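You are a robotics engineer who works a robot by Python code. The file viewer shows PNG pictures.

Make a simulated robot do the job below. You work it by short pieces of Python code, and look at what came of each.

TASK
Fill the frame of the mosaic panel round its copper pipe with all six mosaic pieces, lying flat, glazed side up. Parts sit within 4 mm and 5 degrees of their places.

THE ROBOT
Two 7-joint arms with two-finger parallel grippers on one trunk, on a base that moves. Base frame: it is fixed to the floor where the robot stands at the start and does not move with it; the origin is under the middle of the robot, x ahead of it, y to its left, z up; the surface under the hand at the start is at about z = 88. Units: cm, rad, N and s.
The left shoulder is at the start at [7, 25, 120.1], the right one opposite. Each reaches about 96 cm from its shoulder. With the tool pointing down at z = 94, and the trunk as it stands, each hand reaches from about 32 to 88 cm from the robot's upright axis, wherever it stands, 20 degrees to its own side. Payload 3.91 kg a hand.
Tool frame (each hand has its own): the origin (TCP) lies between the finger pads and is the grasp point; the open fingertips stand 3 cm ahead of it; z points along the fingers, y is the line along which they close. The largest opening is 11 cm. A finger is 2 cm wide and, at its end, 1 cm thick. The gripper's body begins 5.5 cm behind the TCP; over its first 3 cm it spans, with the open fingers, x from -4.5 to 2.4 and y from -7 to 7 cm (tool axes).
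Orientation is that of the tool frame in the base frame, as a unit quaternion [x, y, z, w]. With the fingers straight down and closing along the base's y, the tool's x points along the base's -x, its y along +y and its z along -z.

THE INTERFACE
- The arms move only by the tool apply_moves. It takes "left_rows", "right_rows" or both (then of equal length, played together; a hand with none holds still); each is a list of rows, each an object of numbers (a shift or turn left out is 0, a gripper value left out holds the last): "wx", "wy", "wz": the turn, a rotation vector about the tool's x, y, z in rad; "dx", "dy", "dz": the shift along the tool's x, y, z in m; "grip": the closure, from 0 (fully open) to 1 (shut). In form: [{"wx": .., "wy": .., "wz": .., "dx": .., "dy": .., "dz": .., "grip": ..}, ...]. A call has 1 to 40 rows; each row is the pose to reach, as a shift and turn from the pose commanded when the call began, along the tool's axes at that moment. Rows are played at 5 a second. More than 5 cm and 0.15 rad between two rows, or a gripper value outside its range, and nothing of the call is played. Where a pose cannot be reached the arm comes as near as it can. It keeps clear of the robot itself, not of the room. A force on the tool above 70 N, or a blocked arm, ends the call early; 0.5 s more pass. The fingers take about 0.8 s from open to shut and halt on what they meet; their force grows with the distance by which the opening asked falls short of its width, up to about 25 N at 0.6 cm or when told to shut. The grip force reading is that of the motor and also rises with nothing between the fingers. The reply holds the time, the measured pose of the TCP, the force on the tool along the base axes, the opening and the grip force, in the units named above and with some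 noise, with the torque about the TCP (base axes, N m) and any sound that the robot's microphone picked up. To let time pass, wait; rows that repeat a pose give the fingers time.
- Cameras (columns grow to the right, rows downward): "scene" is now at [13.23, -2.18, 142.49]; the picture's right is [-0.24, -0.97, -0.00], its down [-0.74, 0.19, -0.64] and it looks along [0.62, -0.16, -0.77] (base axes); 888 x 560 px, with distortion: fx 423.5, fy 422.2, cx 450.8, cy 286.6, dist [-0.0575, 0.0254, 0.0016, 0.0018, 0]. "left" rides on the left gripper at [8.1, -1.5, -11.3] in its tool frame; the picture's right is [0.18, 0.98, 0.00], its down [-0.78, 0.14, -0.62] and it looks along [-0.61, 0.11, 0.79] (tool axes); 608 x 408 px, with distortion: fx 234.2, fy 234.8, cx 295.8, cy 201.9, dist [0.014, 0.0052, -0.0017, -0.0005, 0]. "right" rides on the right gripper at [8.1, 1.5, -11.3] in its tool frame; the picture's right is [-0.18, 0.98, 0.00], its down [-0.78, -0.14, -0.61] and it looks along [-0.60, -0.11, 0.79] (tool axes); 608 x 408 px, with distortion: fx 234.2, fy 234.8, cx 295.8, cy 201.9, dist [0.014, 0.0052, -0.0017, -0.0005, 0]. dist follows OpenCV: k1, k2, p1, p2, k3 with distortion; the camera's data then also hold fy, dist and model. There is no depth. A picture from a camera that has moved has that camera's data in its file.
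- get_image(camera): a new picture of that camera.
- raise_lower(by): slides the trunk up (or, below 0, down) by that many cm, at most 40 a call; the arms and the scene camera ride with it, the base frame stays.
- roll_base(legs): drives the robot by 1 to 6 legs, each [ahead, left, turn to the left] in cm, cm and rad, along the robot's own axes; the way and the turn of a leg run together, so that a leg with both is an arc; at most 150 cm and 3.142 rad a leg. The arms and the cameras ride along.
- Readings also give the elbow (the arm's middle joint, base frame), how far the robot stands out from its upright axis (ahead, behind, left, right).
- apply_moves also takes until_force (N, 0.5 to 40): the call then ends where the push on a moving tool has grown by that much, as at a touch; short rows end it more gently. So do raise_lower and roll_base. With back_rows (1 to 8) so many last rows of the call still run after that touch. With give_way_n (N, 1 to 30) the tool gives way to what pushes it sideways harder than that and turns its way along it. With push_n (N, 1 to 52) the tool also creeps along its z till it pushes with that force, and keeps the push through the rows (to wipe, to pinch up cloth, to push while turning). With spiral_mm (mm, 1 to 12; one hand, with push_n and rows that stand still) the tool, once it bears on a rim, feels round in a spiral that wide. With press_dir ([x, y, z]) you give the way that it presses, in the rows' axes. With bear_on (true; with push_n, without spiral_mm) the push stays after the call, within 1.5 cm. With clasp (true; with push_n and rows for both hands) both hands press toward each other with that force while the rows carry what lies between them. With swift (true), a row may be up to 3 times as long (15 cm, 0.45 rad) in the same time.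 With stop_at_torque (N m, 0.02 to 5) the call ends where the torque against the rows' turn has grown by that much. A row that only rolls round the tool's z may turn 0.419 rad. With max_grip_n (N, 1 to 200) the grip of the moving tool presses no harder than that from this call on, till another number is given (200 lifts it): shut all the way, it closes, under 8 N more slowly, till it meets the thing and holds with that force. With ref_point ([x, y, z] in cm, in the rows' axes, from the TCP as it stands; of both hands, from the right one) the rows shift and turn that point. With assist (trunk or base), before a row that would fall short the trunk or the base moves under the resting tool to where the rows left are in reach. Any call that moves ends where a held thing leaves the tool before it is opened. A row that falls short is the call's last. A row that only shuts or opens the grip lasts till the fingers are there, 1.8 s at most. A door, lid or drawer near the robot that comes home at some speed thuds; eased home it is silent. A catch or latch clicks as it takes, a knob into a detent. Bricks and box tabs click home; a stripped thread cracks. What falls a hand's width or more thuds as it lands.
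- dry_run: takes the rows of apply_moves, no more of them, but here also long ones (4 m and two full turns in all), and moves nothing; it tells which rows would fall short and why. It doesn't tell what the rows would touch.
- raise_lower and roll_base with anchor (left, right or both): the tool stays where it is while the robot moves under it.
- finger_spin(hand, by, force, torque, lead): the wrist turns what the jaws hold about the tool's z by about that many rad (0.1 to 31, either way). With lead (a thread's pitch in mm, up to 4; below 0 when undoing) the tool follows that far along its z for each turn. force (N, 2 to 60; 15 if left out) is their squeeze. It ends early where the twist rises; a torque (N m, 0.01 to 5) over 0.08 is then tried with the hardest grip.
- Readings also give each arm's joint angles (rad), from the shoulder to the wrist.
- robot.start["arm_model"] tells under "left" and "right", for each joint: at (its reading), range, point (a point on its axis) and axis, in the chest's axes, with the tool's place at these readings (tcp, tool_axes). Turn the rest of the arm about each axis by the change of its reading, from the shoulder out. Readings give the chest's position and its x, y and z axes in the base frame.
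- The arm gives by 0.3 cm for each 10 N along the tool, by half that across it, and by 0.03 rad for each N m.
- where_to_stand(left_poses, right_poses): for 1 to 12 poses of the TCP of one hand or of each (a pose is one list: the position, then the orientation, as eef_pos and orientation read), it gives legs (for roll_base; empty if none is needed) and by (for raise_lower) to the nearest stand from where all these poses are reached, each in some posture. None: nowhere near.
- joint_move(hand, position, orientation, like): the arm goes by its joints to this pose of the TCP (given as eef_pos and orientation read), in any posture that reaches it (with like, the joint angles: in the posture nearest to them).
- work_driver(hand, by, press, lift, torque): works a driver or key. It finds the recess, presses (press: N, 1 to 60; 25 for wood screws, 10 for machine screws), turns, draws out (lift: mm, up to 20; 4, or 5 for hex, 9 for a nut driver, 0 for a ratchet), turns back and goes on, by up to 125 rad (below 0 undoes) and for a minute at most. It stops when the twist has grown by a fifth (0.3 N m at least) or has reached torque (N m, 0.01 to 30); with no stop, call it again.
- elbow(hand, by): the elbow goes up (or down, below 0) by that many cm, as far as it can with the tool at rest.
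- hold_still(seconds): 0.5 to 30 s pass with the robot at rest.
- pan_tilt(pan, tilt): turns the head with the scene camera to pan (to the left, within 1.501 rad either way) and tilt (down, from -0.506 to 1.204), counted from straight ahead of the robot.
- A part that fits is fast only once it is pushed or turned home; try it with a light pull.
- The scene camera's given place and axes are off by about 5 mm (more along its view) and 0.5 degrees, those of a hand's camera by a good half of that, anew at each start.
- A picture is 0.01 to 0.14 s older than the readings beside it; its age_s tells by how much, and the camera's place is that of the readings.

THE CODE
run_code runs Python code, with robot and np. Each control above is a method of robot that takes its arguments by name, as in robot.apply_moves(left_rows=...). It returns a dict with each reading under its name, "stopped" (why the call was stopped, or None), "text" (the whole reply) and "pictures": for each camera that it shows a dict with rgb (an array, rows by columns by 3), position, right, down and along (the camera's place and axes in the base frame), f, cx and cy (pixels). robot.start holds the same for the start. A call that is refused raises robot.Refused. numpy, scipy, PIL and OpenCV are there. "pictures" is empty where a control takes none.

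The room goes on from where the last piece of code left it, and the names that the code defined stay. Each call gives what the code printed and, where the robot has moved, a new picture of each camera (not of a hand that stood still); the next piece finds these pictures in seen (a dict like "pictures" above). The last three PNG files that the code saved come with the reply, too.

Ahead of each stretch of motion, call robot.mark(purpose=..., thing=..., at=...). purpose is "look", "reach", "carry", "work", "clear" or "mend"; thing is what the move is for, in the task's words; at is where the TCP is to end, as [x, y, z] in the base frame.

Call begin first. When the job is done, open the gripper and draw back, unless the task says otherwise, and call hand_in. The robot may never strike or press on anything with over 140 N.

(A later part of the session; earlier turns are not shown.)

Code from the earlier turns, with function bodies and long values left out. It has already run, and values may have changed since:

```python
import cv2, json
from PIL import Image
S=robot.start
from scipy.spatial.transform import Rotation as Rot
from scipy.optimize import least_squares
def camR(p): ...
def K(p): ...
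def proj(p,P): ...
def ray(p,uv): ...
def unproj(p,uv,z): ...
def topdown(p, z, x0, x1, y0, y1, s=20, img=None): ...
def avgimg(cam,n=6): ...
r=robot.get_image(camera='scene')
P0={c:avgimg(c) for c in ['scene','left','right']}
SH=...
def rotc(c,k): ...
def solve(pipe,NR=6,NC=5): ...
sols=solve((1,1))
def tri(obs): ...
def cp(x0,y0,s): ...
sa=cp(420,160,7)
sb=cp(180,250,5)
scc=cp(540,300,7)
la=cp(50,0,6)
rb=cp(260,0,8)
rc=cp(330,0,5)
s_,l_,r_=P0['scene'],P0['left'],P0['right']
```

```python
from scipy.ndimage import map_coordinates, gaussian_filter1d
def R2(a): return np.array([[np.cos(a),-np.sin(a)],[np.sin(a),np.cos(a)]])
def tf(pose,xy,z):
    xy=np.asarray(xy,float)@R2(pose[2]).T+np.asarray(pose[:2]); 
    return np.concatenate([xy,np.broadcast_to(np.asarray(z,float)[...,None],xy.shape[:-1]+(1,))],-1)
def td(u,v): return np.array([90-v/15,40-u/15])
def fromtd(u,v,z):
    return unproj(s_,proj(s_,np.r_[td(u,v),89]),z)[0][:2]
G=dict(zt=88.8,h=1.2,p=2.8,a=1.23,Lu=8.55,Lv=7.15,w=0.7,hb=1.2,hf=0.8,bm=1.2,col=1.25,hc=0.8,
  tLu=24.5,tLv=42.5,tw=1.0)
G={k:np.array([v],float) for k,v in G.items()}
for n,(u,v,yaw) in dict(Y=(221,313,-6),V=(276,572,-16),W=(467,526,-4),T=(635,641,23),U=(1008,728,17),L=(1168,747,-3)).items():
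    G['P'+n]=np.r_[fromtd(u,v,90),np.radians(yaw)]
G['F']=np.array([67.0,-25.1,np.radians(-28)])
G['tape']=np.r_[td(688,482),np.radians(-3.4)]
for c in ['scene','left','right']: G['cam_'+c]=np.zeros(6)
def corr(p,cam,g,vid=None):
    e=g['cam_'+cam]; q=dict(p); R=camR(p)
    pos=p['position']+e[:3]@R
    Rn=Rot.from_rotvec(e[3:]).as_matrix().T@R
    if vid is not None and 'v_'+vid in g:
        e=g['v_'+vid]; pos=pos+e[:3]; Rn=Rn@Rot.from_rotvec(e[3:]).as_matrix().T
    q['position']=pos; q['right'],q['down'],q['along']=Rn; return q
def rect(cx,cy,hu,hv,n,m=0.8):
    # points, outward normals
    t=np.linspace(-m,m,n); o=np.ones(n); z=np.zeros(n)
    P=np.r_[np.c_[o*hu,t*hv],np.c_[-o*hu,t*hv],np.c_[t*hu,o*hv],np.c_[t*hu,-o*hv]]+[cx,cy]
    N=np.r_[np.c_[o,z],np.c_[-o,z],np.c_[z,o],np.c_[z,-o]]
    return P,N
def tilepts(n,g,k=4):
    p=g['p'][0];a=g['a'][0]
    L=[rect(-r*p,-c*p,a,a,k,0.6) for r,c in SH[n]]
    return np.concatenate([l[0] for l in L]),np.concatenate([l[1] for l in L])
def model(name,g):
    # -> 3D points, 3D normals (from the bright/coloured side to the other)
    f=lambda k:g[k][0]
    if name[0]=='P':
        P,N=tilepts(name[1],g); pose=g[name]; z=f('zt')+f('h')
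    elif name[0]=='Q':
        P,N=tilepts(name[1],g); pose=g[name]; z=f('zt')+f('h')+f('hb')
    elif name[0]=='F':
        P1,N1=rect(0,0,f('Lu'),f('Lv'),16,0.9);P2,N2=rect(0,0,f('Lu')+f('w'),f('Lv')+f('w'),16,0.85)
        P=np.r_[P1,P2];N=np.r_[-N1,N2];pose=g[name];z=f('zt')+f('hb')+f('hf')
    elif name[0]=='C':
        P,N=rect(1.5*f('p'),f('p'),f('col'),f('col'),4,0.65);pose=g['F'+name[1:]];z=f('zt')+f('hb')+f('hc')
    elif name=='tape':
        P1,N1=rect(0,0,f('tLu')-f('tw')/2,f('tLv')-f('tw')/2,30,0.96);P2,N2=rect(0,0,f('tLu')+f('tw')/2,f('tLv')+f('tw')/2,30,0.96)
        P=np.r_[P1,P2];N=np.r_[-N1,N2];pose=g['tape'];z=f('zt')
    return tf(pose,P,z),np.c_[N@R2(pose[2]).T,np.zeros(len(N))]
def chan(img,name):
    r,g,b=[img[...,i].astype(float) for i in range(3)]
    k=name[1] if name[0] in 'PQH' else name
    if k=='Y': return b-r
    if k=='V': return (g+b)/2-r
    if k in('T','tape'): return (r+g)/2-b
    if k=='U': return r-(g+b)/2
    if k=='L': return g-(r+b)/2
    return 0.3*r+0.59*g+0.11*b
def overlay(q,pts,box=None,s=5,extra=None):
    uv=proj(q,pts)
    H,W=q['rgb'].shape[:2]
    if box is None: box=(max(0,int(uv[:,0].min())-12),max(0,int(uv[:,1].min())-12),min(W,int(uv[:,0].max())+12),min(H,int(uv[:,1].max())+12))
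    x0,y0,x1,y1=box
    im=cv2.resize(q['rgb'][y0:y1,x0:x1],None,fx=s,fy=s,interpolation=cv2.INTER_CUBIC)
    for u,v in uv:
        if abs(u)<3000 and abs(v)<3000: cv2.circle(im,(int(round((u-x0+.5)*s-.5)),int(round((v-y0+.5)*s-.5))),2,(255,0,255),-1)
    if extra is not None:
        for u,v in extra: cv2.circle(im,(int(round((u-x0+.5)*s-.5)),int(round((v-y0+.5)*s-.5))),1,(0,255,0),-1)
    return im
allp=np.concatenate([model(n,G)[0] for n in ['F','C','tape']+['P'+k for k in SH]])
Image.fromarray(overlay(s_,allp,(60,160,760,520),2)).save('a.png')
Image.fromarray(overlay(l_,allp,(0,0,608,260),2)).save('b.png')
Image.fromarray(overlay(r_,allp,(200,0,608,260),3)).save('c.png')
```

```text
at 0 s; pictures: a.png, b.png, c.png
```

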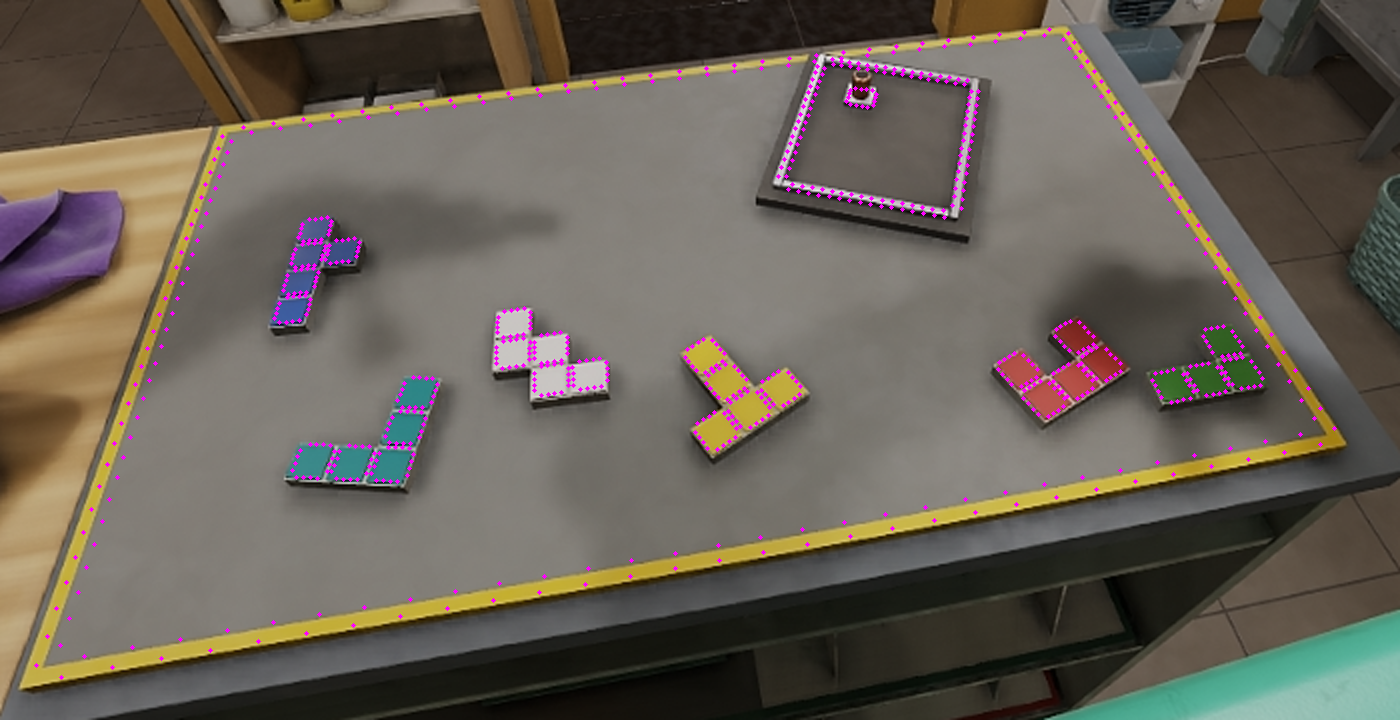

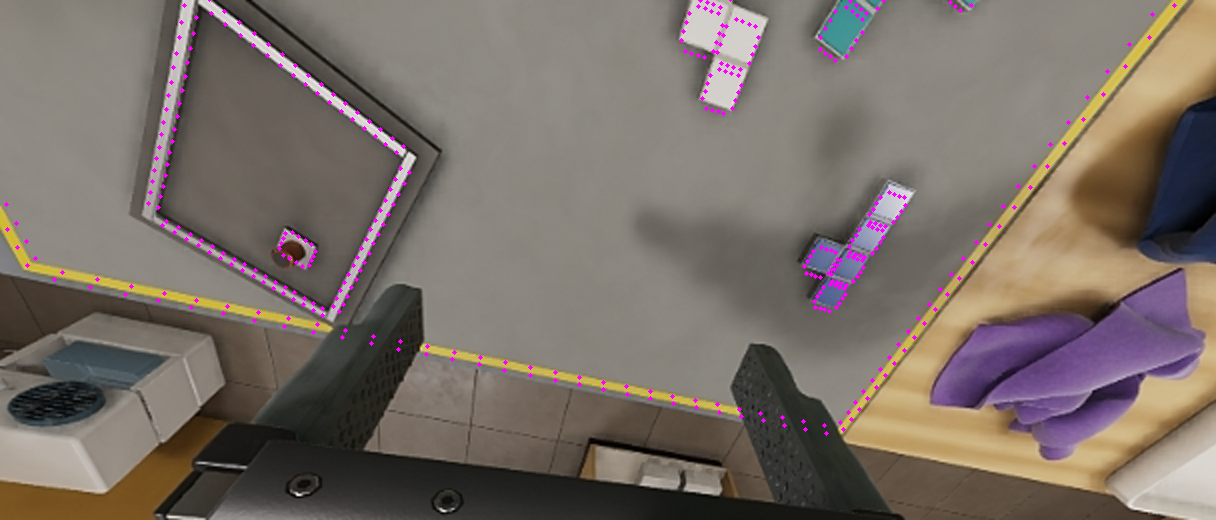

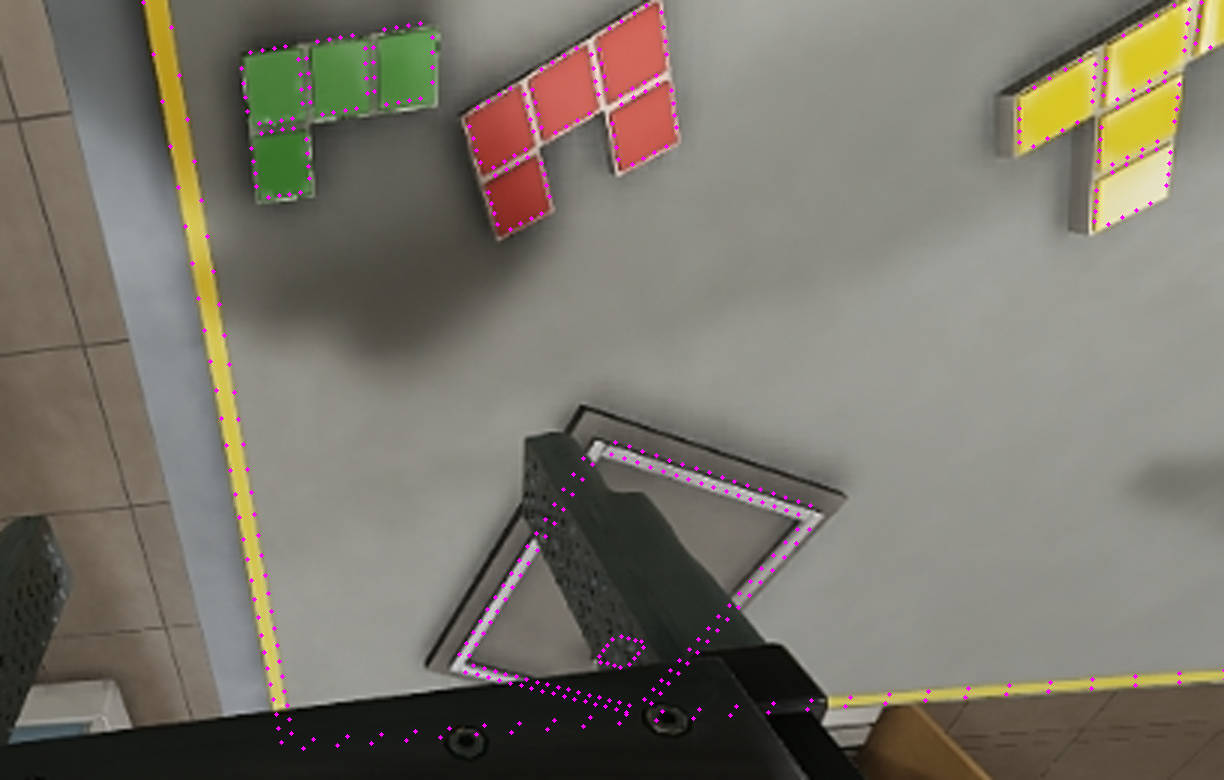

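```python
def toolcam(cam):
    p=S['pictures'][cam]; Rt=Rot.from_quat(S[cam+'_orientation']).as_matrix(); t=np.array(S[cam+'_eef_pos'])
    q=dict(p); q['position']=Rt.T@(p['position']-t)
    for k in ['right','down','along']: q[k]=Rt.T@p[k]
    return q
TC={c:toolcam(c) for c in ['left','right']}
for c in TC: print(c,TC[c]['position'],camR(TC[c]).round(4))
print(S['left_eef_pos'],S['left_orientation'])
def box(x,y,z): return np.array([[a,b,c] for a in x for b in y for c in z],float)
def gmask(cam,wd):
    m=np.zeros((408,608),np.uint8)
    for sg in(1,-1):
        for B in [np.r_[box([-1.05,1.05],[sg*(wd/2-.05),sg*(wd/2+1.1)],[3.05]),box([-1.3,1.3],[sg*(wd/2-.05),sg*(wd/2+2.2)],[-1,-5.5])]]:
            cv2.fillConvexPoly(m,cv2.convexHull(proj(TC[cam],B).astype(np.int32)),1)
    uv=proj(TC[cam],np.array([[2.5,-8,-5.4],[2.5,8,-5.4]]))
    cv2.fillPoly(m,[np.array([uv[0],uv[1],[608,408],[0,408]]).astype(np.int32)],1)
    return cv2.dilate(m,np.ones((9,9),np.uint8))
G['aW']=np.array([1.33])
def tilepts(n,g,k=4):
    p=g['p'][0];a=g['aW' if n=='W' else 'a'][0]
    PP=[];NN=[]
    for r,c in SH[n]:
        P,N=rect(-r*p,-c*p,a,a,k,0.6)
        if n=='W':
            ok=np.array([(r-int(x),c-int(y)) not in SH[n] for x,y in N]);P=P[ok];N=N[ok]
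        PP.append(P);NN.append(N)
    return np.concatenate(PP),np.concatenate(NN)
VIEWS={}
def addview(vid,cam,p,names,wd=None,mask=None):
    m=np.zeros(p['rgb'].shape[:2],np.uint8) if cam=='scene' else gmask(cam,wd)
    if mask is not None: m=m|mask
    VIEWS[vid]=dict(cam=cam,p=p,names=names,mask=m,obs={})
    G['v_'+vid]=np.zeros(6)
def edges(q,mask,P,N,name,rng,thr=6):
    uv=proj(q,P); T=np.cross(N,[0,0,1.]); t=proj(q,P+T*0.02)-uv; t/=np.linalg.norm(t,axis=1)[:,None]
    n=np.c_[-t[:,1],t[:,0]]; n*=np.sign(np.sum(n*(proj(q,P+N*0.02)-uv),1))[:,None]
    H,W=mask.shape; dep=(P-q['position'])@q['along']
    ok=(uv[:,0]>3)&(uv[:,0]<W-4)&(uv[:,1]>3)&(uv[:,1]<H-4)&(dep>3)
    ok[ok]&=mask[uv[ok,1].round().astype(int),uv[ok,0].round().astype(int)]==0
    ch=chan(q['rgb'],name); s=np.arange(-rng-2,rng+2.01,0.1)
    idx=np.where(ok)[0]
    if len(idx)==0: return idx,np.zeros((0,2)),np.zeros((0,2))
    XY=uv[idx,None,None,:]+n[idx,None,None,:]*s[None,:,None,None]+t[idx,None,None,:]*np.array([-1.2,-.6,0,.6,1.2])[None,None,:,None]
    pr=map_coordinates(ch,[XY[...,1],XY[...,0]],order=3,mode='nearest').mean(2)
    gr=-gaussian_filter1d(pr,4,axis=1,order=1)*10
    gr[:,np.abs(s)>rng]=-1e3
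    j=gr.argmax(1); good=(gr.max(1)>thr)&(np.abs(s[j])<rng-0.15)
    return idx[good],(uv[idx]+n[idx]*s[j][:,None])[good],n[idx][good]
def measure(vid,rng,names=None):
    v=VIEWS[vid]; q=corr(v['p'],v['cam'],G,vid)
    for name in names or v['names']:
        P,N=model(name,G)
        idx,uv,n=edges(q,v['mask'],P,N,name,rng)
        v['obs'][name]=(idx,uv,n)
PRI={'cam_scene':np.r_[.3,.3,.5,[.006]*3],'cam_left':np.r_[.18,.18,.3,[.004]*3],'cam_right':np.r_[.18,.18,.3,[.004]*3]}
EXTRA=[]
def resid(g,vids,detail=False):
    out=[];cache={};D={}
    for vid in vids:
        v=VIEWS[vid]; q=corr(v['p'],v['cam'],g,vid)
        for name,(idx,uv,n) in v['obs'].items():
            if not len(idx): continue
            if name not in cache: cache[name]=model(name,g)
            P,N=cache[name]
            r=np.sum((proj(q,P[idx])-uv)*n,1)
            D[vid,name]=r
            wgt=1/0.6
            if name[0] in 'FC':  # edges whose side wall is seen are less sure
                d=q['position']-P[idx]; wgt=wgt*np.where(np.sum(d*N[idx],1)/d[:,2]>0.05,0.4,1)
            out.append(r*wgt)
    return D if detail else np.concatenate(out)
def BA(keys,vids=None,show=True):
    vids=vids or list(VIEWS); x0=np.concatenate([G[k] for k in keys]); sp=np.cumsum([len(G[k]) for k in keys])[:-1]
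    def un(x): g=dict(G); g.update(zip(keys,np.split(x,sp))); return g
    def f(x):
        g=un(x); r=resid(g,vids); r=np.sign(r)*np.sqrt(np.log1p(r*r)); o=[r]
        for k in keys:
            if k in PRI: o.append(g[k]/PRI[k])
            if k[:2]=='v_': o.append(g[k]/np.r_[[.03]*3,[.001]*3])
        o+=[np.atleast_1d(e(g)) for e in EXTRA]
        o.append((x-x0)*0.3)
        return np.concatenate(o)
    r=least_squares(f,x0,method='lm',max_nfev=12*(len(x0)+1)); G.update(un(r.x))
    sd=np.split(np.sqrt(np.diag(np.linalg.inv(r.jac.T@r.jac))),sp)
    if show:
        for k,s in zip(keys,sd):
            if k[:2]!='v_' or show==2: print(k,G[k].round(4),'+-',s.round(3))
np.set_printoptions(suppress=True,linewidth=160)
PN=['P'+k for k in SH]
addview('s0','scene',s_,['F','C','tape']+PN); addview('l0','left',l_,['F','C','tape','PY','PW','PV'],11); addview('r0','right',r_,['F','tape','PU','PL','PT'],11)
G['tLu'][0]=24.8;G['tLv'][0]=42.8;G['tape'][1]+=0.3
for rng in [4,3,2,1.5]:
    for v in VIEWS: measure(v,rng)
    BA([k for k in G if k not in('bm','hb')],show=rng==1.5)
for k,r in resid(G,list(VIEWS),True).items(): print(k,len(r),r.mean().round(2),r.std().round(2))
```

```text
left [  8.16272368  -1.35367728 -11.4       ] [[ 0.1764  0.9844 -0.0014]
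 [-0.7768  0.1383 -0.6144]
 [-0.6045  0.1095  0.789 ]]
right [  7.9300739    1.37301316 -11.40691294] [[-0.1783  0.9839 -0.0015]
 [-0.7761 -0.1416 -0.6145]
 [-0.6049 -0.1083  0.7889]]
[60.74, -0.18, 121.01] [-0.001, 1.0, 0.0, 0.0]
zt [89.0913] +- [0.316]
h [1.2424] +- [0.056]
p [2.822] +- [0.016]
a [1.2258] +- [0.008]
Lu [8.5838] +- [0.052]
Lv [7.1916] +- [0.042]
w [0.6647] +- [0.022]
hf [0.6621] +- [0.067]
col [1.3195] +- [0.036]
hc [0.6434] +- [0.097]
tLu [24.5345] +- [0.139]
tLv [42.5417] +- [0.244]
tw [0.9702] +- [0.013]
PY [67.5989 24.3635 -0.1205] +- [0.249 0.277 0.005]
PV [51.0309 20.9547 -0.2958] +- [0.196 0.252 0.005]
PW [53.8948  8.5208 -0.0952] +- [0.191 0.196 0.006]
PT [46.4753 -2.4121  0.4004] +- [0.169 0.154 0.005]
PU [ 40.8277 -26.7577   0.3053] +- [0.16  0.132 0.004]
PL [ 39.7776 -37.0901  -0.0734] +- [0.166 0.163 0.004]
F [ 67.2083 -25.0823  -0.4915] +- [0.229 0.145 0.003]
tape [57.6083 -5.8394 -0.0614] +- [0.2   0.154 0.002]
cam_scene [-0.1586 -0.1732  0.2769 -0.0022  0.0031 -0.0009] +- [0.158 0.156 0.234 0.001 0.002 0.002]
cam_left [-0.0139 -0.0049  0.1767 -0.0032  0.0009 -0.002 ] +- [0.148 0.144 0.205 0.002 0.002 0.002]
cam_right [-0.0515 -0.0636 -0.2806 -0.0017  0.0016 -0.0003] +- [0.167 0.134 0.202 0.002 0.002 0.002]
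aW [1.3234] +- [0.013]
('s0', 'F') 128 -0.06 0.18
('s0', 'C') 15 -0.03 0.21
('s0', 'tape') 238 -0.0 0.12
('s0', 'PY') 80 0.08 0.28
('s0', 'PV') 80 0.11 0.16
('s0', 'PW') 48 0.07 0.4
('s0', 'PT') 80 0.11 0.19
('s0', 'PU') 80 0.03 0.22
('s0', 'PL') 64 0.05 0.21
('l0', 'F') 110 0.03 0.17
('l0', 'C') 15 0.04 0.44
('l0', 'tape') 86 0.09 0.11
('l0', 'PY') 77 -0.05 0.32
('l0', 'PW') 27 -0.06 0.16
('l0', 'PV') 12 0.0 0.12
('r0', 'F') 11 -0.1 0.18
('r0', 'tape') 51 -0.09 0.08
('r0', 'PU') 79 -0.07 0.14
('r0', 'PL') 64 -0.02 0.12
('r0', 'PT') 62 -0.26 0.44
at 0 s; pictures: none, as the robot has not moved
```

```python
TC['left']['position']=np.array([8.1,-1.5,-11.3]);TC['right']['position']=np.array([8.1,1.5,-11.3])
ims=[]
for c,bx in [('left',[(130,130,230,230),(345,160,445,260)]),('right',[(145,160,245,260),(355,130,455,230)])]:
    q=dict(TC[c]);q['rgb']=P0[c]['rgb']
    pts=np.r_[box([-1,1],[-6.5,-5.5,5.5,6.5],[3]),box([-1,1],[-5.5,5.5],[2,1,0,-1])]
    ims.append(np.concatenate([overlay(q,pts,b,7) for b in bx],1))
im=np.concatenate(ims,0); im=(255*(im/255.)**0.6).astype(np.uint8)
Image.fromarray(im).save('a.png')
AM=S['arm_model']; CHP=np.array(S['chest position']); CHA=np.array(S['chest axes']).T
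def fk(h,q):
    m=AM[h];R=np.eye(3);t=np.zeros(3);pts=[]
    for i in range(7):
        a=np.array(m['axis'][i]);a/=np.linalg.norm(a);o=np.array(m['point'][i]);pts.append(R@o+t)
        Ri=Rot.from_rotvec(a*(q[i]-m['at'][i])).as_matrix()
        t=t+R@(o-Ri@o);R=R@Ri
    return CHA@(R@np.array(m['tcp'])+t)+CHP,CHA@R@np.array(m['tool_axes']).T,np.array(pts)@CHA.T+CHP
RD=np.diag([-1.,1,-1])
def Rpsi(psi): return Rot.from_euler('z',psi).as_matrix()@RD
def ik(h,pos,psi,q0,ez=118):
    lo,hi=np.array(AM[h]['range']).T
    def f(q):
        p,R,pts=fk(h,q); return np.r_[p-pos,30*Rot.from_matrix(R@Rpsi(psi).T).as_rotvec(),0.02*(pts[3][2]-ez)]
    r=least_squares(f,np.clip(q0,lo+1e-3,hi-1e-3),bounds=(lo,hi)); return r.x,np.linalg.norm(r.fun[:6])
SOL=sols[0]
def target(n,F=None,off=(0,0)):
    F=G['F'] if F is None else F; k,dr,dc,_=SOL[n];p=G['p'][0]
    xy=tf(F,[(2.5-dr)*p+off[0],(2-dc)*p+off[1]],0)[:2]
    return np.r_[xy,F[2]+k*np.pi/2]
def local(n,r,c):
    k,dr,dc,_=SOL[n];p=G['p'][0]
    return R2(-k*np.pi/2)@np.array([-(r-dr)*p,-(c-dc)*p])
PLAN={'Y':('left',(4.5,1),-6.9,61.8),'V':('right',(0,1),-197,-28.2),'W':('right',(3,.5),-95.5,-208.2),'U':('right',(2,3),-162.5,-118.2),'T':('right',(4,4),-157.1,-118.2),'L':('right',(1,4),-94.2,-28.2)}
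cur={h:(np.array(S[h+'_eef_pos']),0.,np.array(AM[h]['at'])) for h in AM}
for n,(h,rc_,a,b) in PLAN.items():
    for nm,pos,psi in [('pick',tf(G['P'+n],local(n,*rc_),93),a),('place',tf(target(n),local(n,*rc_),94.5),b)]:
        p0,s0,q=cur[h];worst=0
        for t in np.linspace(0,1,8)[1:]:
            q,e=ik(h,p0+(pos-p0)*t,np.radians(s0+(psi-s0)*t),q);worst=max(worst,e)
        cur[h]=(pos,psi,q);print(n,nm,pos.round(1),psi,q.round(2),round(worst,2),fk(h,q)[2][3].round(0))
```

```text
Y pick [64.6 23.3 93. ] -6.9 [ 1.51  0.7  -1.69  1.54  1.53 -1.41  0.72] 0.0 [ 39.  49. 118.]
Y place [ 63.6 -19.9  94.5] 61.8 [ 1.52 -0.29 -1.71  0.8   1.63 -1.45  2.17] 0.0 [ 45.  12. 118.]
V pick [44.8 19.9 93. ] -197 [ 1.52 -0.16 -1.74  1.5  -1.61  1.41  1.96] 0.0 [ 46. -17. 118.]
V place [ 74.8 -25.9  94.5] -28.2 [ 1.51  0.53 -1.66  1.09 -1.56  1.45 -2.09] 0.0 [ 42. -44. 118.]
W pick [49.4  6.1 93. ] -95.5 [ 1.52  0.18 -1.73  1.73 -1.64  1.41  0.08] 0.0 [ 47. -30. 118.]
W place [ 68.  -20.7  94.5] -208.2 [ 1.51  0.6  -1.65  1.4  -1.6   1.45  1.3 ] 0.0 [ 41. -46. 118.]
U pick [ 39.  -30.3  93. ] -162.5 [ 1.44  1.25 -1.7   2.35 -1.78  1.42  0.82] 0.0 [ 21. -62. 118.]
U place [ 67.1 -28.2  94.5] -118.2 [ 1.51  0.74 -1.64  1.44 -1.6   1.45 -0.37] 0.0 [ 38. -51. 118.]
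T pick [42.4 -7.2 93. ] -157.1 [ 1.52  0.54 -1.76  2.15 -1.72  1.42  1.23] 0.0 [ 42. -44. 118.]
T place [ 60.8 -28.1  94.5] -118.2 [ 1.5   0.86 -1.64  1.69 -1.63  1.45 -0.24] 0.0 [ 35. -54. 118.]
L pick [ 36.8 -39.7  93. ] -94.2 [ 0.63  1.52 -0.88  2.33 -1.78  1.42 -0.68] 0.0 [ 10. -65. 118.]
L place [ 68.3 -32.1  94.5] -28.2 [ 1.5   0.77 -1.64  1.38 -1.6   1.45 -2.04] 0.0 [ 37. -51. 118.]
at 0 s; pictures: a.png
```

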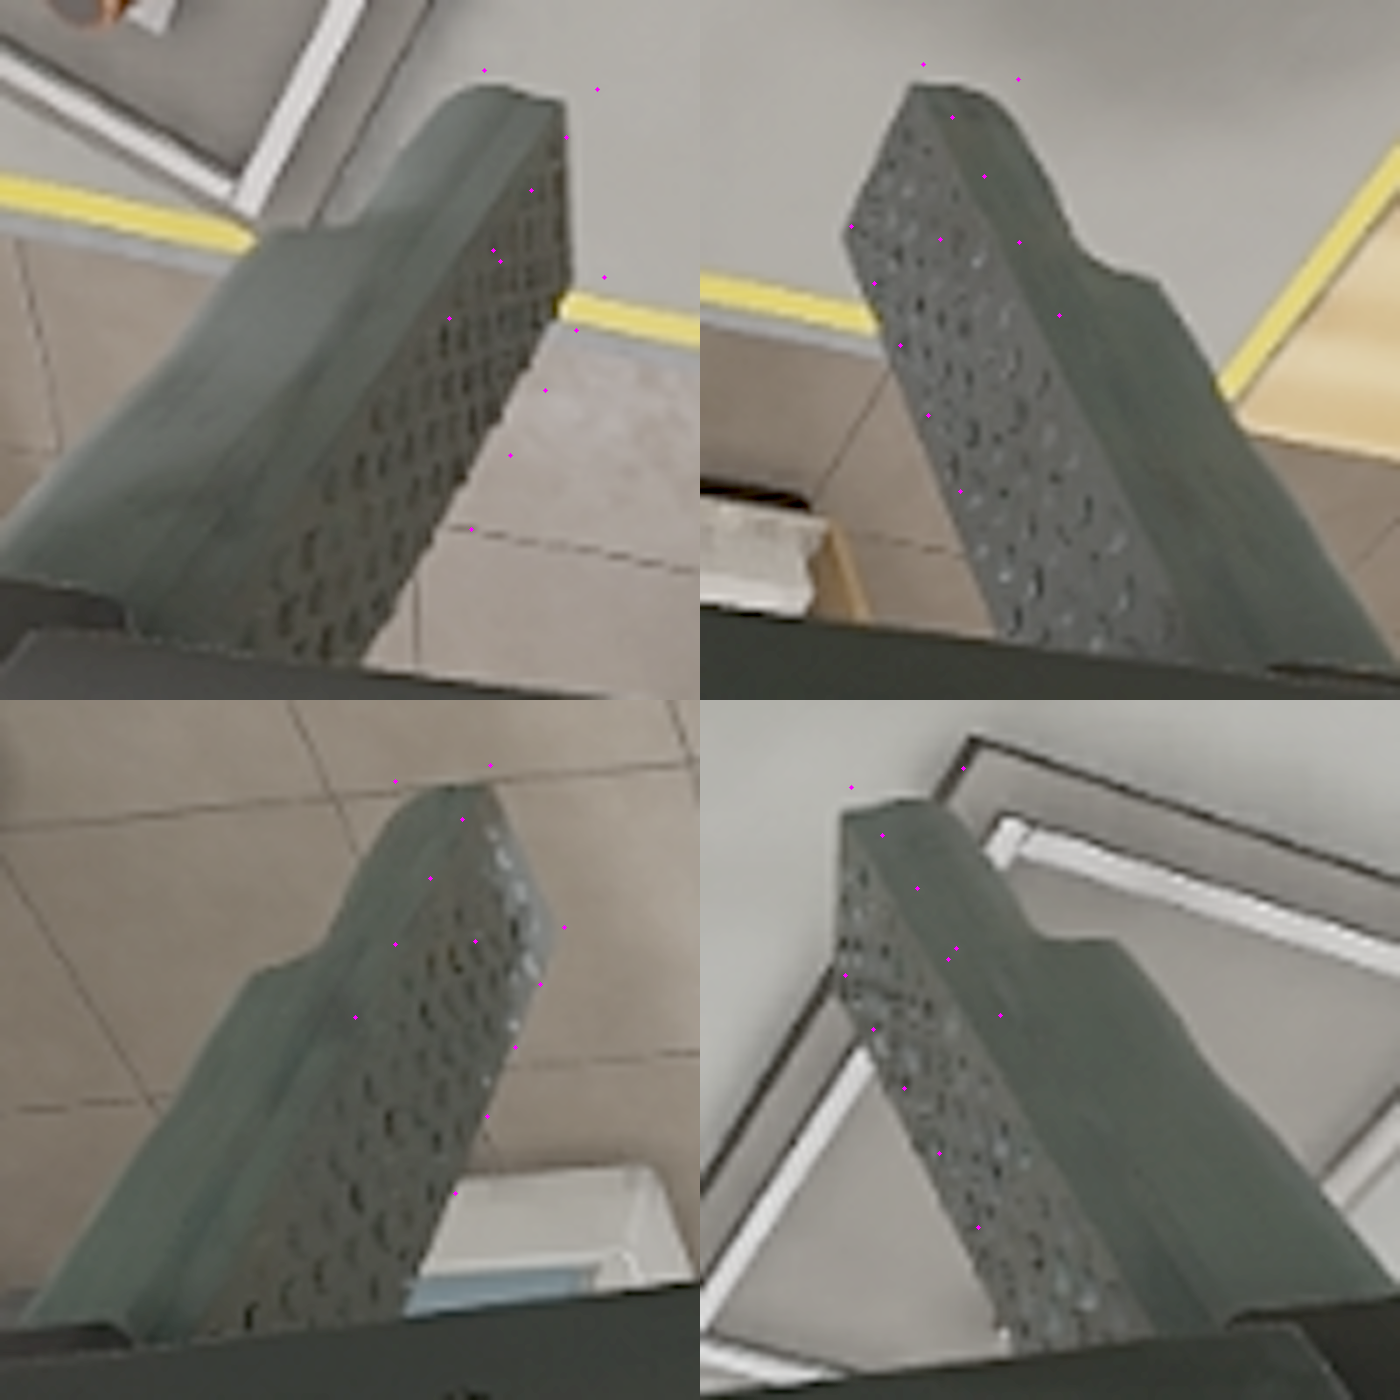

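```python
G['tip']=np.array([3.0,0.95,5.5])
TIPOBS={'left':[cp(130,130,7)(566,102),cp(130,130,7)(573,283),cp(345,160,7)(213,86),cp(345,160,7)(142,236)],
'right':[cp(145,160,7)(487,82),cp(145,160,7)(558,230),cp(355,130,7)(141,115),cp(355,130,7)(136,295)]}
def tipres(g):
    z,x,y=g['tip'];P=np.array([[x,-y,z],[-x,-y,z],[x,y,z],[-x,y,z]])
    return np.r_[np.concatenate([(proj(corr(TC[c],c,g),P)-TIPOBS[c]).ravel()/0.5 for c in TIPOBS]),(z-3)/.12,(x-1)/.1,(y-5.5)/.03]
EXTRA[:]=[tipres]
def allkeys(): return [k for k in G if k not in FIX]
FIX={'bm','hb'}
BA(allkeys())
def pose_from(p,h):
    R=camR(p).T@camR(TC[h]); U,_,Vt=np.linalg.svd(R);R=U@Vt
    return p['position']-R@TC[h]['position'],R
def yaw_of(R): return np.arctan2(-R[1,0],-R[0,0])
CMD={h:dict(pos=pose_from(S['pictures'][h],h)[0],psi=0.,R=RD.copy(),grip=0.) for h in AM}
LOG=[]
def mkrows(h,poses):
    c=CMD[h];rows=[]
    for pos,psi,g in poses:
        d=c['R'].T@(np.asarray(pos)-c['pos'])/100
        row=dict(dx=float(d[0]),dy=float(d[1]),dz=float(d[2]),wz=float(-(psi-c['psi'])))
        if g is not None: row['grip']=float(g)
        rows.append(row)
    return rows
def report(h,r):
    s=f"t={r['t']} stop={r['stopped']} pos={r[h+'_eef_pos']} F={r[h+'_contact_force']} T={r[h+'_ft_torque']} w={r[h+'_gripper_width']} gf={r[h+'_grasp_force']}\n  q={r[h+'_joint angles']} elbow={r[h+'_elbow']} chest={r['chest position']} base={r['robot x, y, heading']}"
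    if h in r['pictures']:
        p,R=pose_from(r['pictures'][h],h); s+=f"\n  campos={p.round(2)} cmd={CMD[h]['pos'].round(2)} roterr={Rot.from_matrix(R@CMD[h]['R'].T).as_rotvec().round(4)} read roterr={Rot.from_matrix(Rot.from_quat(r[h+'_orientation']).as_matrix()@CMD[h]['R'].T).as_rotvec().round(4)}"
    print(s)
def play(h,poses,**kw):
    r=robot.apply_moves(**{h+'_rows':mkrows(h,poses)},**kw)
    pos,psi,g=poses[-1]; CMD[h].update(pos=np.array(pos,float),psi=psi,R=Rpsi(psi))
    if g is not None: CMD[h]['grip']=g
    LOG.append((h,r,dict(CMD[h]))); report(h,r)
    if r['stopped']: print(r['text'])
    return r
def trap(n,a=0.25):
    t=(np.arange(2000)+.5)/2000; v=np.minimum(1,np.minimum(t,1-t)/a); v=np.sin(v*np.pi/2); s=np.r_[0,np.cumsum(v)]/v.sum()
    return np.interp(np.arange(1,n+1)/n,np.linspace(0,1,2001),s)
def path(h,ctrl,psi,width=None,vmax=4.0,turn=(0,1),gw=(0.1,0.8),nmin=3):
    # Bezier curve through control points; the hand turns and the fingers open on the way
    from math import comb
    c=CMD[h];C=np.array([c['pos']]+list(ctrl),float);m=len(C)-1
    t=np.linspace(0,1,400);B=sum(comb(m,i)*(t**i*(1-t)**(m-i))[:,None]*C[i] for i in range(m+1))
    L=np.r_[0,np.cumsum(np.linalg.norm(np.diff(B,axis=0),axis=1))]+t*1e-6
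    for n in range(nmin,41):
        s=trap(n);P=np.c_[[np.interp(s*L[-1],L,B[:,k]) for k in range(3)]].T
        tt=np.arange(1,n+1)/n
        A=c['psi']+(psi-c['psi'])*np.interp(np.clip((tt-turn[0])/(turn[1]-turn[0]),0,1),np.linspace(0,1,201),np.r_[0,trap(200,0.2)])
        if np.linalg.norm(np.diff(np.r_[[c['pos']],P],axis=0),axis=1).max()<=vmax and np.abs(np.diff(np.r_[c['psi'],A])).max()<=0.145: break
    else: raise ValueError('too long')
    g=[None]*n if width is None else c['grip']+(1-width/11-c['grip'])*np.clip((tt-gw[0])/(gw[1]-gw[0]),0,1)
    return list(zip(P,A,g))
def near(a,b,per=np.pi/2): return a+np.round((b-a)/per)*per
def pickpose(n):
    h,rc_,a,b=PLAN[n]; return tf(G['P'+n],local(n,*rc_),0)[:2],near(G['P'+n][2],np.radians(a))
xy,psi=pickpose('Y'); zh=97.5
ps=path('left',[np.r_[xy,zh+10],np.r_[xy,zh]],psi,8.0)
print(len(ps),robot.dry_run(left_rows=mkrows('left',ps))['text'])
robot.mark(purpose='reach',thing='blue mosaic piece',at=[float(xy[0]),float(xy[1]),92.8])
r=play('left',ps)
```

```text
zt [88.952] +- [0.159]
h [1.2452] +- [0.052]
p [2.8234] +- [0.007]
a [1.2266] +- [0.004]
Lu [8.5856] +- [0.025]
Lv [7.193] +- [0.019]
w [0.6647] +- [0.022]
hf [0.6788] +- [0.06]
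col [1.3201] +- [0.036]
hc [0.6589] +- [0.093]
tLu [24.5437] +- [0.051]
tLv [42.565] +- [0.091]
tw [0.9708] +- [0.012]
PY [67.3891 24.559  -0.117 ] +- [0.104 0.098 0.005]
PV [50.8266 21.0903 -0.2922] +- [0.09  0.086 0.004]
PW [53.7351  8.6618 -0.0914] +- [0.08  0.065 0.005]
PT [46.354  -2.3054  0.4041] +- [0.072 0.056 0.004]
PU [ 40.7951 -26.683    0.3091] +- [0.064 0.04  0.004]
PL [ 39.7833 -37.027   -0.0696] +- [0.067 0.049 0.004]
F [ 67.1662 -24.9037  -0.488 ] +- [0.089 0.046 0.002]
tape [57.5042 -5.6959 -0.0578] +- [0.085 0.057 0.001]
cam_scene [-0.1194 -0.0118  0.2779 -0.0023  0.0009 -0.0037] +- [0.095 0.094 0.114 0.001 0.002 0.001]
cam_left [ 0.1433 -0.1615  0.2039 -0.0032  0.003  -0.0045] +- [0.031 0.065 0.106 0.002 0.002 0.001]
cam_right [ 0.0135 -0.1216 -0.1964 -0.002   0.0035 -0.004 ] +- [0.034 0.066 0.108 0.002 0.002 0.001]
aW [1.324] +- [0.012]
tip [2.9104 0.9485 5.5077] +- [0.096 0.014 0.028]
11 every row is in reach
t=3.4 stop=None pos=[64.5, 23.46, 97.6] F=[-0.2, -0.1, 1.2] T=[0.0, -0.02, -0.03] w=8.01 gf=0.1
  q=[1.484, 0.726, -1.529, 1.576, 1.508, -1.552, 0.737] elbow=[38.22, 50.27, 117.51] chest=[0.49, -0.1, 120.1] base=[0.0, -0.04, -0.002]
at 3 s; pictures: scene, left
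```

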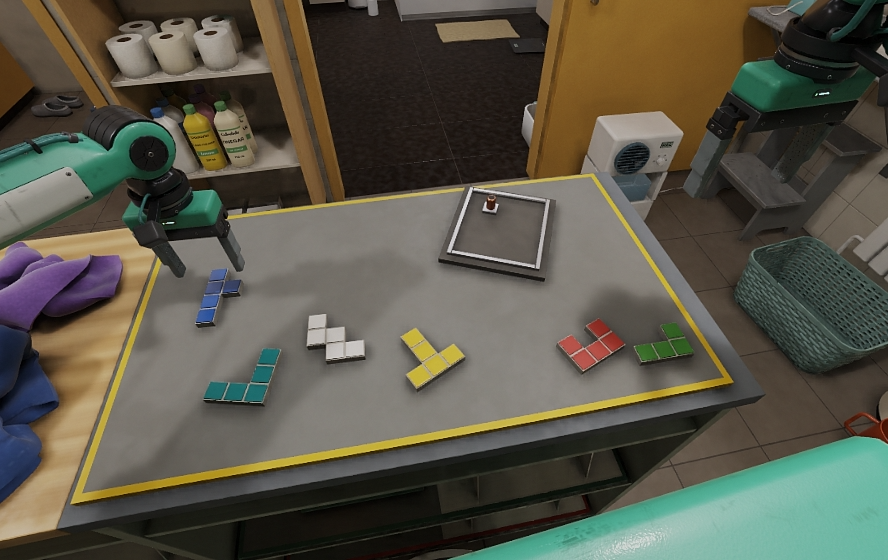

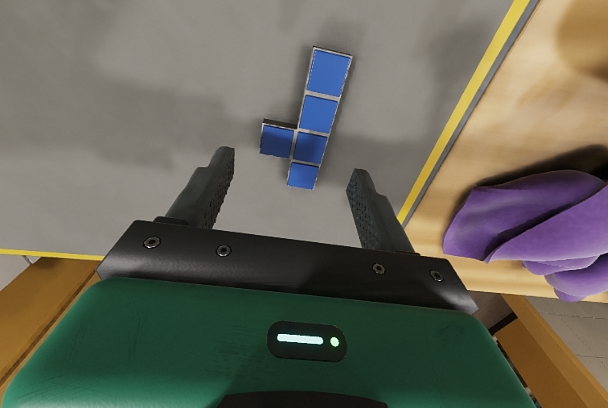

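```python
print(r['text'])
def look(h,n=4):
    p=avgimg(h,n); pos,R=pose_from(p,h)
    print('campos',pos.round(2),'cmd',CMD[h]['pos'].round(2),'roterr',Rot.from_matrix(R@CMD[h]['R'].T).as_rotvec().round(4))
    return p
p=look('left')
addview('l1','left',p,['PY','tape'],8)
for rng in [3,1.5]:
    measure('l1',rng); BA(allkeys(),show=2*(rng==1.5))
for k,x in resid(G,['l1'],True).items(): print(k,len(x),x.mean().round(2),x.std().round(2))
def showv(vid,names,fn='a.png',s=7,box=None):
    v=VIEWS[vid];q=corr(v['p'],v['cam'],G,vid)
    Image.fromarray(overlay(q,np.concatenate([model(n,G)[0] for n in names]),box,s,np.concatenate([v['obs'][n][1] for n in names]))).save(fn)
showv('l1',['PY'])
q=corr(p,'left',G,'l1');Image.fromarray(topdown(q,G['zt'][0]+G['h'][0],55,71,18,30,70)).save('b.png')
```

```text
t: 3.4
left_eef_pos: [64.5, 23.46, 97.6]
left_orientation: [0.056, 0.998, -0.002, -0.003]
left_contact_force: [-0.2, -0.1, 1.2]
left_ft_torque: [0.0, -0.02, -0.03]
left_gripper_width: 8.01
left_grasp_force: 0.1
left_joint angles: [1.484, 0.726, -1.529, 1.576, 1.508, -1.552, 0.737]
left_elbow: [38.22, 50.27, 117.51]
right_eef_pos: [43.54, -43.08, 116.5]
right_orientation: [-0.001, 1.0, 0.0, -0.001]
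right_contact_force: [0.8, 0.2, -0.1]
right_ft_torque: [0.05, 0.02, 0.02]
right_gripper_width: 10.99
right_grasp_force: 0.2
right_joint angles: [1.401, 1.36, -0.925, 2.054, -1.367, 2.009, -2.416]
right_elbow: [16.93, -63.96, 119.48]
left joints allow a turn about the tool's z of: [3.665, -2.269]
trunk travel left (down, up): [-63.6, 30.4]
robot x, y, heading: [0.0, -0.04, -0.002]
stands out: [70.0, 29.0, 57.4, 71.7]
chest position: [0.49, -0.1, 120.1]
chest axes: [[1.0, 0.0, -0.0035], [0.0, 1.0, 0.0008], [0.0035, -0.0008, 1.0]]
head pan, tilt: [-0.246, 0.871]
campos [64.35 23.4  97.64] cmd [64.42 23.49 97.5 ] roterr [-0.0049  0.0035  0.0052]
zt [89.1041] +- [0.134]
h [1.2314] +- [0.048]
p [2.8105] +- [0.005]
a [1.227] +- [0.003]
Lu [8.5717] +- [0.023]
Lv [7.1786] +- [0.018]
w [0.6593] +- [0.022]
hf [0.6707] +- [0.058]
col [1.314] +- [0.035]
hc [0.654] +- [0.092]
tLu [24.4776] +- [0.031]
tLv [42.4445] +- [0.055]
tw [0.9656] +- [0.011]
PY [67.3968 24.3649 -0.1208] +- [0.064 0.04  0.003]
PV [50.8723 20.9501 -0.2932] +- [0.062 0.045 0.004]
PW [53.7552  8.5619 -0.0914] +- [0.059 0.037 0.005]
PT [46.3794 -2.3805  0.4025] +- [0.059 0.04  0.004]
PU [ 40.8025 -26.6919   0.3075] +- [0.061 0.038 0.003]
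PL [ 39.7748 -37.0054  -0.0709] +- [0.066 0.045 0.004]
F [ 67.1018 -24.9394  -0.4899] +- [0.075 0.042 0.002]
tape [57.4959 -5.7821 -0.0593] +- [0.066 0.035 0.001]
cam_scene [-0.1495 -0.0977  0.3521 -0.0022  0.0021 -0.0026] +- [0.083 0.086 0.109 0.001 0.001 0.001]
cam_left [ 0.1612 -0.1727  0.1799 -0.0037  0.0017 -0.004 ] +- [0.029 0.063 0.105 0.002 0.001 0.001]
cam_right [ 0.0239 -0.1235 -0.2184 -0.0021  0.003  -0.0028] +- [0.033 0.066 0.107 0.002 0.002 0.001]
aW [1.3207] +- [0.011]
v_s0 [ 0.0019  0.0011 -0.0003 -0.0001  0.0001  0.    ] +- [0.03  0.03  0.03  0.001 0.001 0.001]
v_l0 [ 0.0104 -0.0306 -0.0001 -0.0005 -0.0004 -0.0004] +- [0.027 0.026 0.025 0.001 0.001 0.001]
v_r0 [ 0.0002  0.0109  0.006   0.0005 -0.0003 -0.0002] +- [0.029 0.029 0.029 0.001 0.001 0.001]
tip [2.9174 0.9503 5.5161] +- [0.096 0.014 0.028]
v_l1 [-0.0125  0.0187 -0.0055  0.0002  0.0002  0.0004] +- [0.028 0.028 0.026 0.001 0.001 0.001]
('l1', 'PY') 80 -0.11 0.16
('l1', 'tape') 21 0.07 0.11
at 3 s; pictures: a.png, b.png
```

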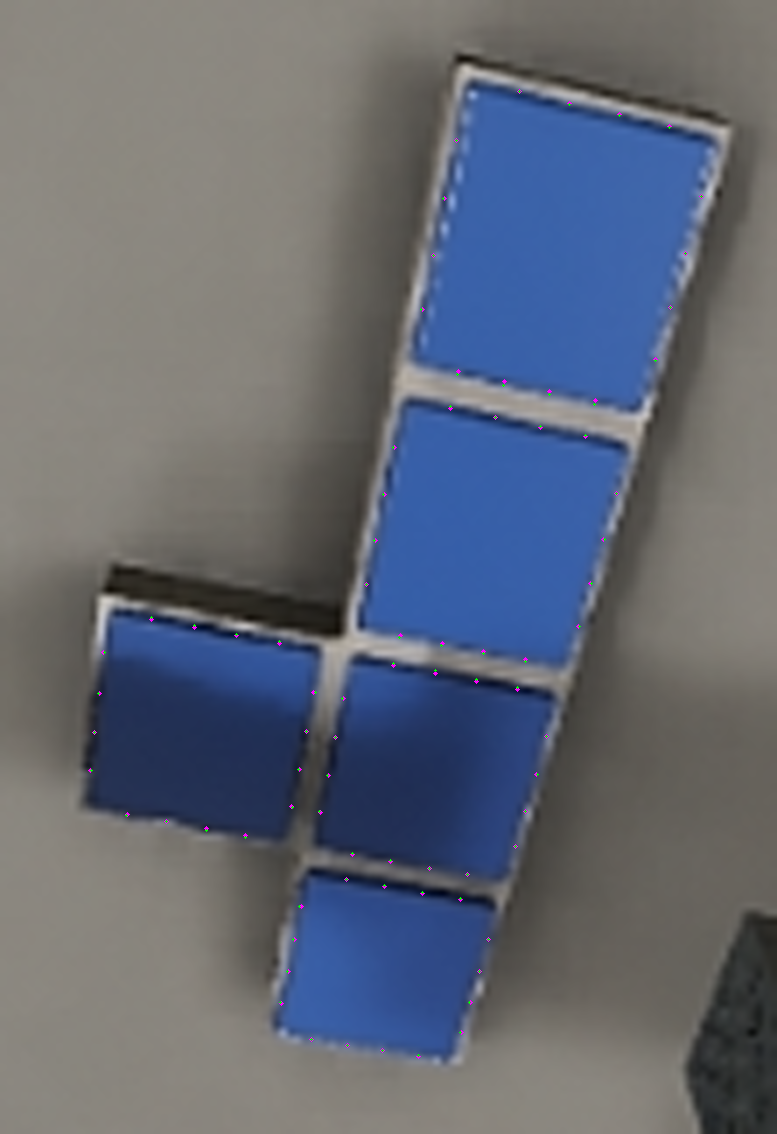

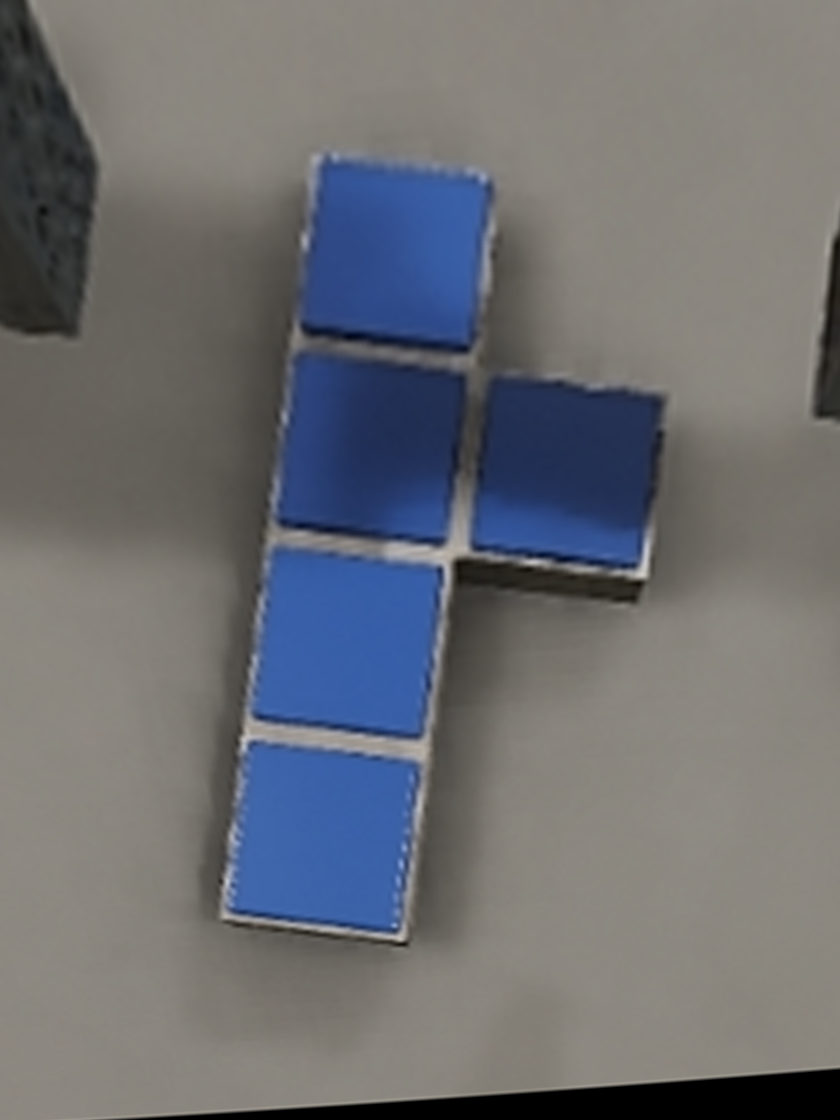

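```python
_model0=model
G['hbody']=np.array([1.12]);G['b']=np.array([1.33]);G['bm'][0]=1.2
def outline(n,g,b,k=4,m=0.7):
    p=g['p'][0];PP=[];NN=[]
    for r,c in SH[n]:
        P,N=rect(-r*p,-c*p,b,b,k,m);ok=np.array([(r-int(x),c-int(y)) not in SH[n] for x,y in N]);PP.append(P[ok]);NN.append(N[ok])
    return np.concatenate(PP),np.concatenate(NN)
def model(name,g):
    f=lambda k:g[k][0]
    if name[0] in 'BD':   # board top, bottom
        e=f('w')+f('bm');P,N=rect(0,0,f('Lu')+e,f('Lv')+e,14,0.92);pose=g['F'+name[2:]];z=f('zt')+(f('hb') if name[0]=='B' else 0)
        if name[:2] in('Bf','Dn'): N=-N
    elif name[0] in 'OS':  # body top, bottom outline
        P,N=outline(name[1],g,f('b'));pose=g['P'+name[1]];z=f('zt')+(f('hbody') if name[0]=='O' else 0)
        if name[0]=='S': N=-N
    else: return _model0(name,g)
    return tf(pose,P,z),np.c_[N@R2(pose[2]).T,np.zeros(len(N))]
def measure(vid,rng,names=None):
    v=VIEWS[vid]; q=corr(v['p'],v['cam'],G,vid)
    for name in names or v['names']:
        P,N=model(name,G)
        idx,uv,n=edges(q,v['mask'],P,N,name,rng)
        d=q['position']-P[idx]; fac=np.sum(d*N[idx],1)/d[:,2]
        ok=np.ones(len(idx),bool)
        if name[:2]=='Bn': ok=fac>0.2
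        if name[:2]=='Bf': ok=fac>0.03
        if name[:2]=='Dn' or name[0]=='S': ok=fac<-0.25
        v['obs'][name]=(idx[ok],uv[ok],n[ok])
for v in ['s0','l0','r0']: VIEWS[v]['names']+=['Bn','Bf','Dn']
VIEWS['s0']['names']+=['S'+k for k in SH];VIEWS['l1']['names']+=['OY','SY'];VIEWS['r0']['names']+=['OU']
FIX=set()
for rng in [2,1.5]:
    for v in VIEWS: measure(v,rng)
    BA(allkeys(),show=rng==1.5)
for k,x in resid(G,list(VIEWS),True).items(): print(k,len(x),x.mean().round(2),x.std().round(2))
showv('s0',['F','Bn','Bf','Dn'],'a.png',8);showv('l1',['OY','SY'],'b.png')
```

```text
zt [89.1916] +- [0.122]
h [1.1655] +- [0.024]
p [2.8074] +- [0.005]
a [1.2264] +- [0.003]
Lu [8.5812] +- [0.021]
Lv [7.1859] +- [0.016]
w [0.6651] +- [0.021]
hb [1.0562] +- [0.039]
hf [0.6912] +- [0.03]
bm [1.215] +- [0.018]
col [1.3188] +- [0.035]
hc [0.6747] +- [0.078]
tLu [24.4587] +- [0.027]
tLv [42.3889] +- [0.043]
tw [0.9633] +- [0.011]
PY [67.3774 24.3565 -0.1205] +- [0.063 0.04  0.002]
PV [50.8584 20.937  -0.2932] +- [0.061 0.044 0.004]
PW [53.7416  8.5518 -0.0917] +- [0.058 0.036 0.005]
PT [46.3627 -2.3918  0.4031] +- [0.057 0.038 0.004]
PU [ 40.8012 -26.6895   0.3061] +- [0.059 0.037 0.003]
PL [ 39.7562 -36.9922  -0.0706] +- [0.064 0.044 0.004]
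F [ 67.1447 -24.9725  -0.489 ] +- [0.068 0.038 0.002]
tape [57.4419 -5.7879 -0.0592] +- [0.059 0.033 0.001]
cam_scene [-0.1418 -0.0914  0.3405 -0.002   0.0021 -0.0027] +- [0.08  0.085 0.108 0.001 0.001 0.001]
cam_left [ 0.1606 -0.1611  0.1653 -0.0032  0.0019 -0.0046] +- [0.027 0.063 0.105 0.001 0.001 0.001]
cam_right [ 0.0189 -0.123  -0.1951 -0.0016  0.0032 -0.002 ] +- [0.032 0.065 0.107 0.002 0.001 0.001]
aW [1.321] +- [0.011]
tip [2.9199 0.9501 5.5158] +- [0.096 0.014 0.027]
hbody [1.0847] +- [0.044]
b [1.3706] +- [0.007]
('s0', 'F') 128 -0.06 0.17
('s0', 'C') 15 -0.02 0.22
('s0', 'tape') 238 -0.01 0.13
('s0', 'PY') 80 0.09 0.29
('s0', 'PV') 80 0.14 0.16
('s0', 'PW') 48 0.06 0.4
('s0', 'PT') 80 0.14 0.19
('s0', 'PU') 80 0.05 0.24
('s0', 'PL') 64 0.07 0.23
('s0', 'Bn') 14 -0.01 0.12
('s0', 'Bf') 40 0.21 0.3
('s0', 'Dn') 14 -0.51 0.12
('s0', 'SY') 14 0.0 0.26
('s0', 'SV') 14 -0.08 0.17
('s0', 'SW') 12 0.0 0.11
('s0', 'ST') 20 0.03 0.18
('s0', 'SU') 24 -0.06 0.17
('s0', 'SL') 13 0.21 0.21
('l0', 'F') 111 0.01 0.23
('l0', 'C') 15 0.05 0.41
('l0', 'tape') 85 0.08 0.16
('l0', 'PY') 77 -0.02 0.34
('l0', 'PW') 27 -0.05 0.16
('l0', 'PV') 12 0.03 0.13
('l0', 'Bn') 11 -0.19 0.06
('l0', 'Bf') 21 -0.09 0.11
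('l0', 'Dn') 11 -0.22 0.04
('r0', 'F') 11 -0.1 0.14
('r0', 'tape') 50 -0.08 0.1
('r0', 'PU') 79 -0.02 0.13
('r0', 'PL') 64 0.02 0.12
('r0', 'PT') 61 -0.25 0.38
('r0', 'Bn') 11 -0.19 0.07
('r0', 'Bf') 1 0.18 0.0
('r0', 'Dn') 12 -0.09 0.29
('r0', 'OU') 46 -0.12 0.16
('l1', 'PY') 80 -0.11 0.14
('l1', 'tape') 21 0.09 0.11
('l1', 'OY') 39 0.06 0.35
('l1', 'SY') 4 -0.08 0.11
at 3 s; pictures: a.png, b.png
```

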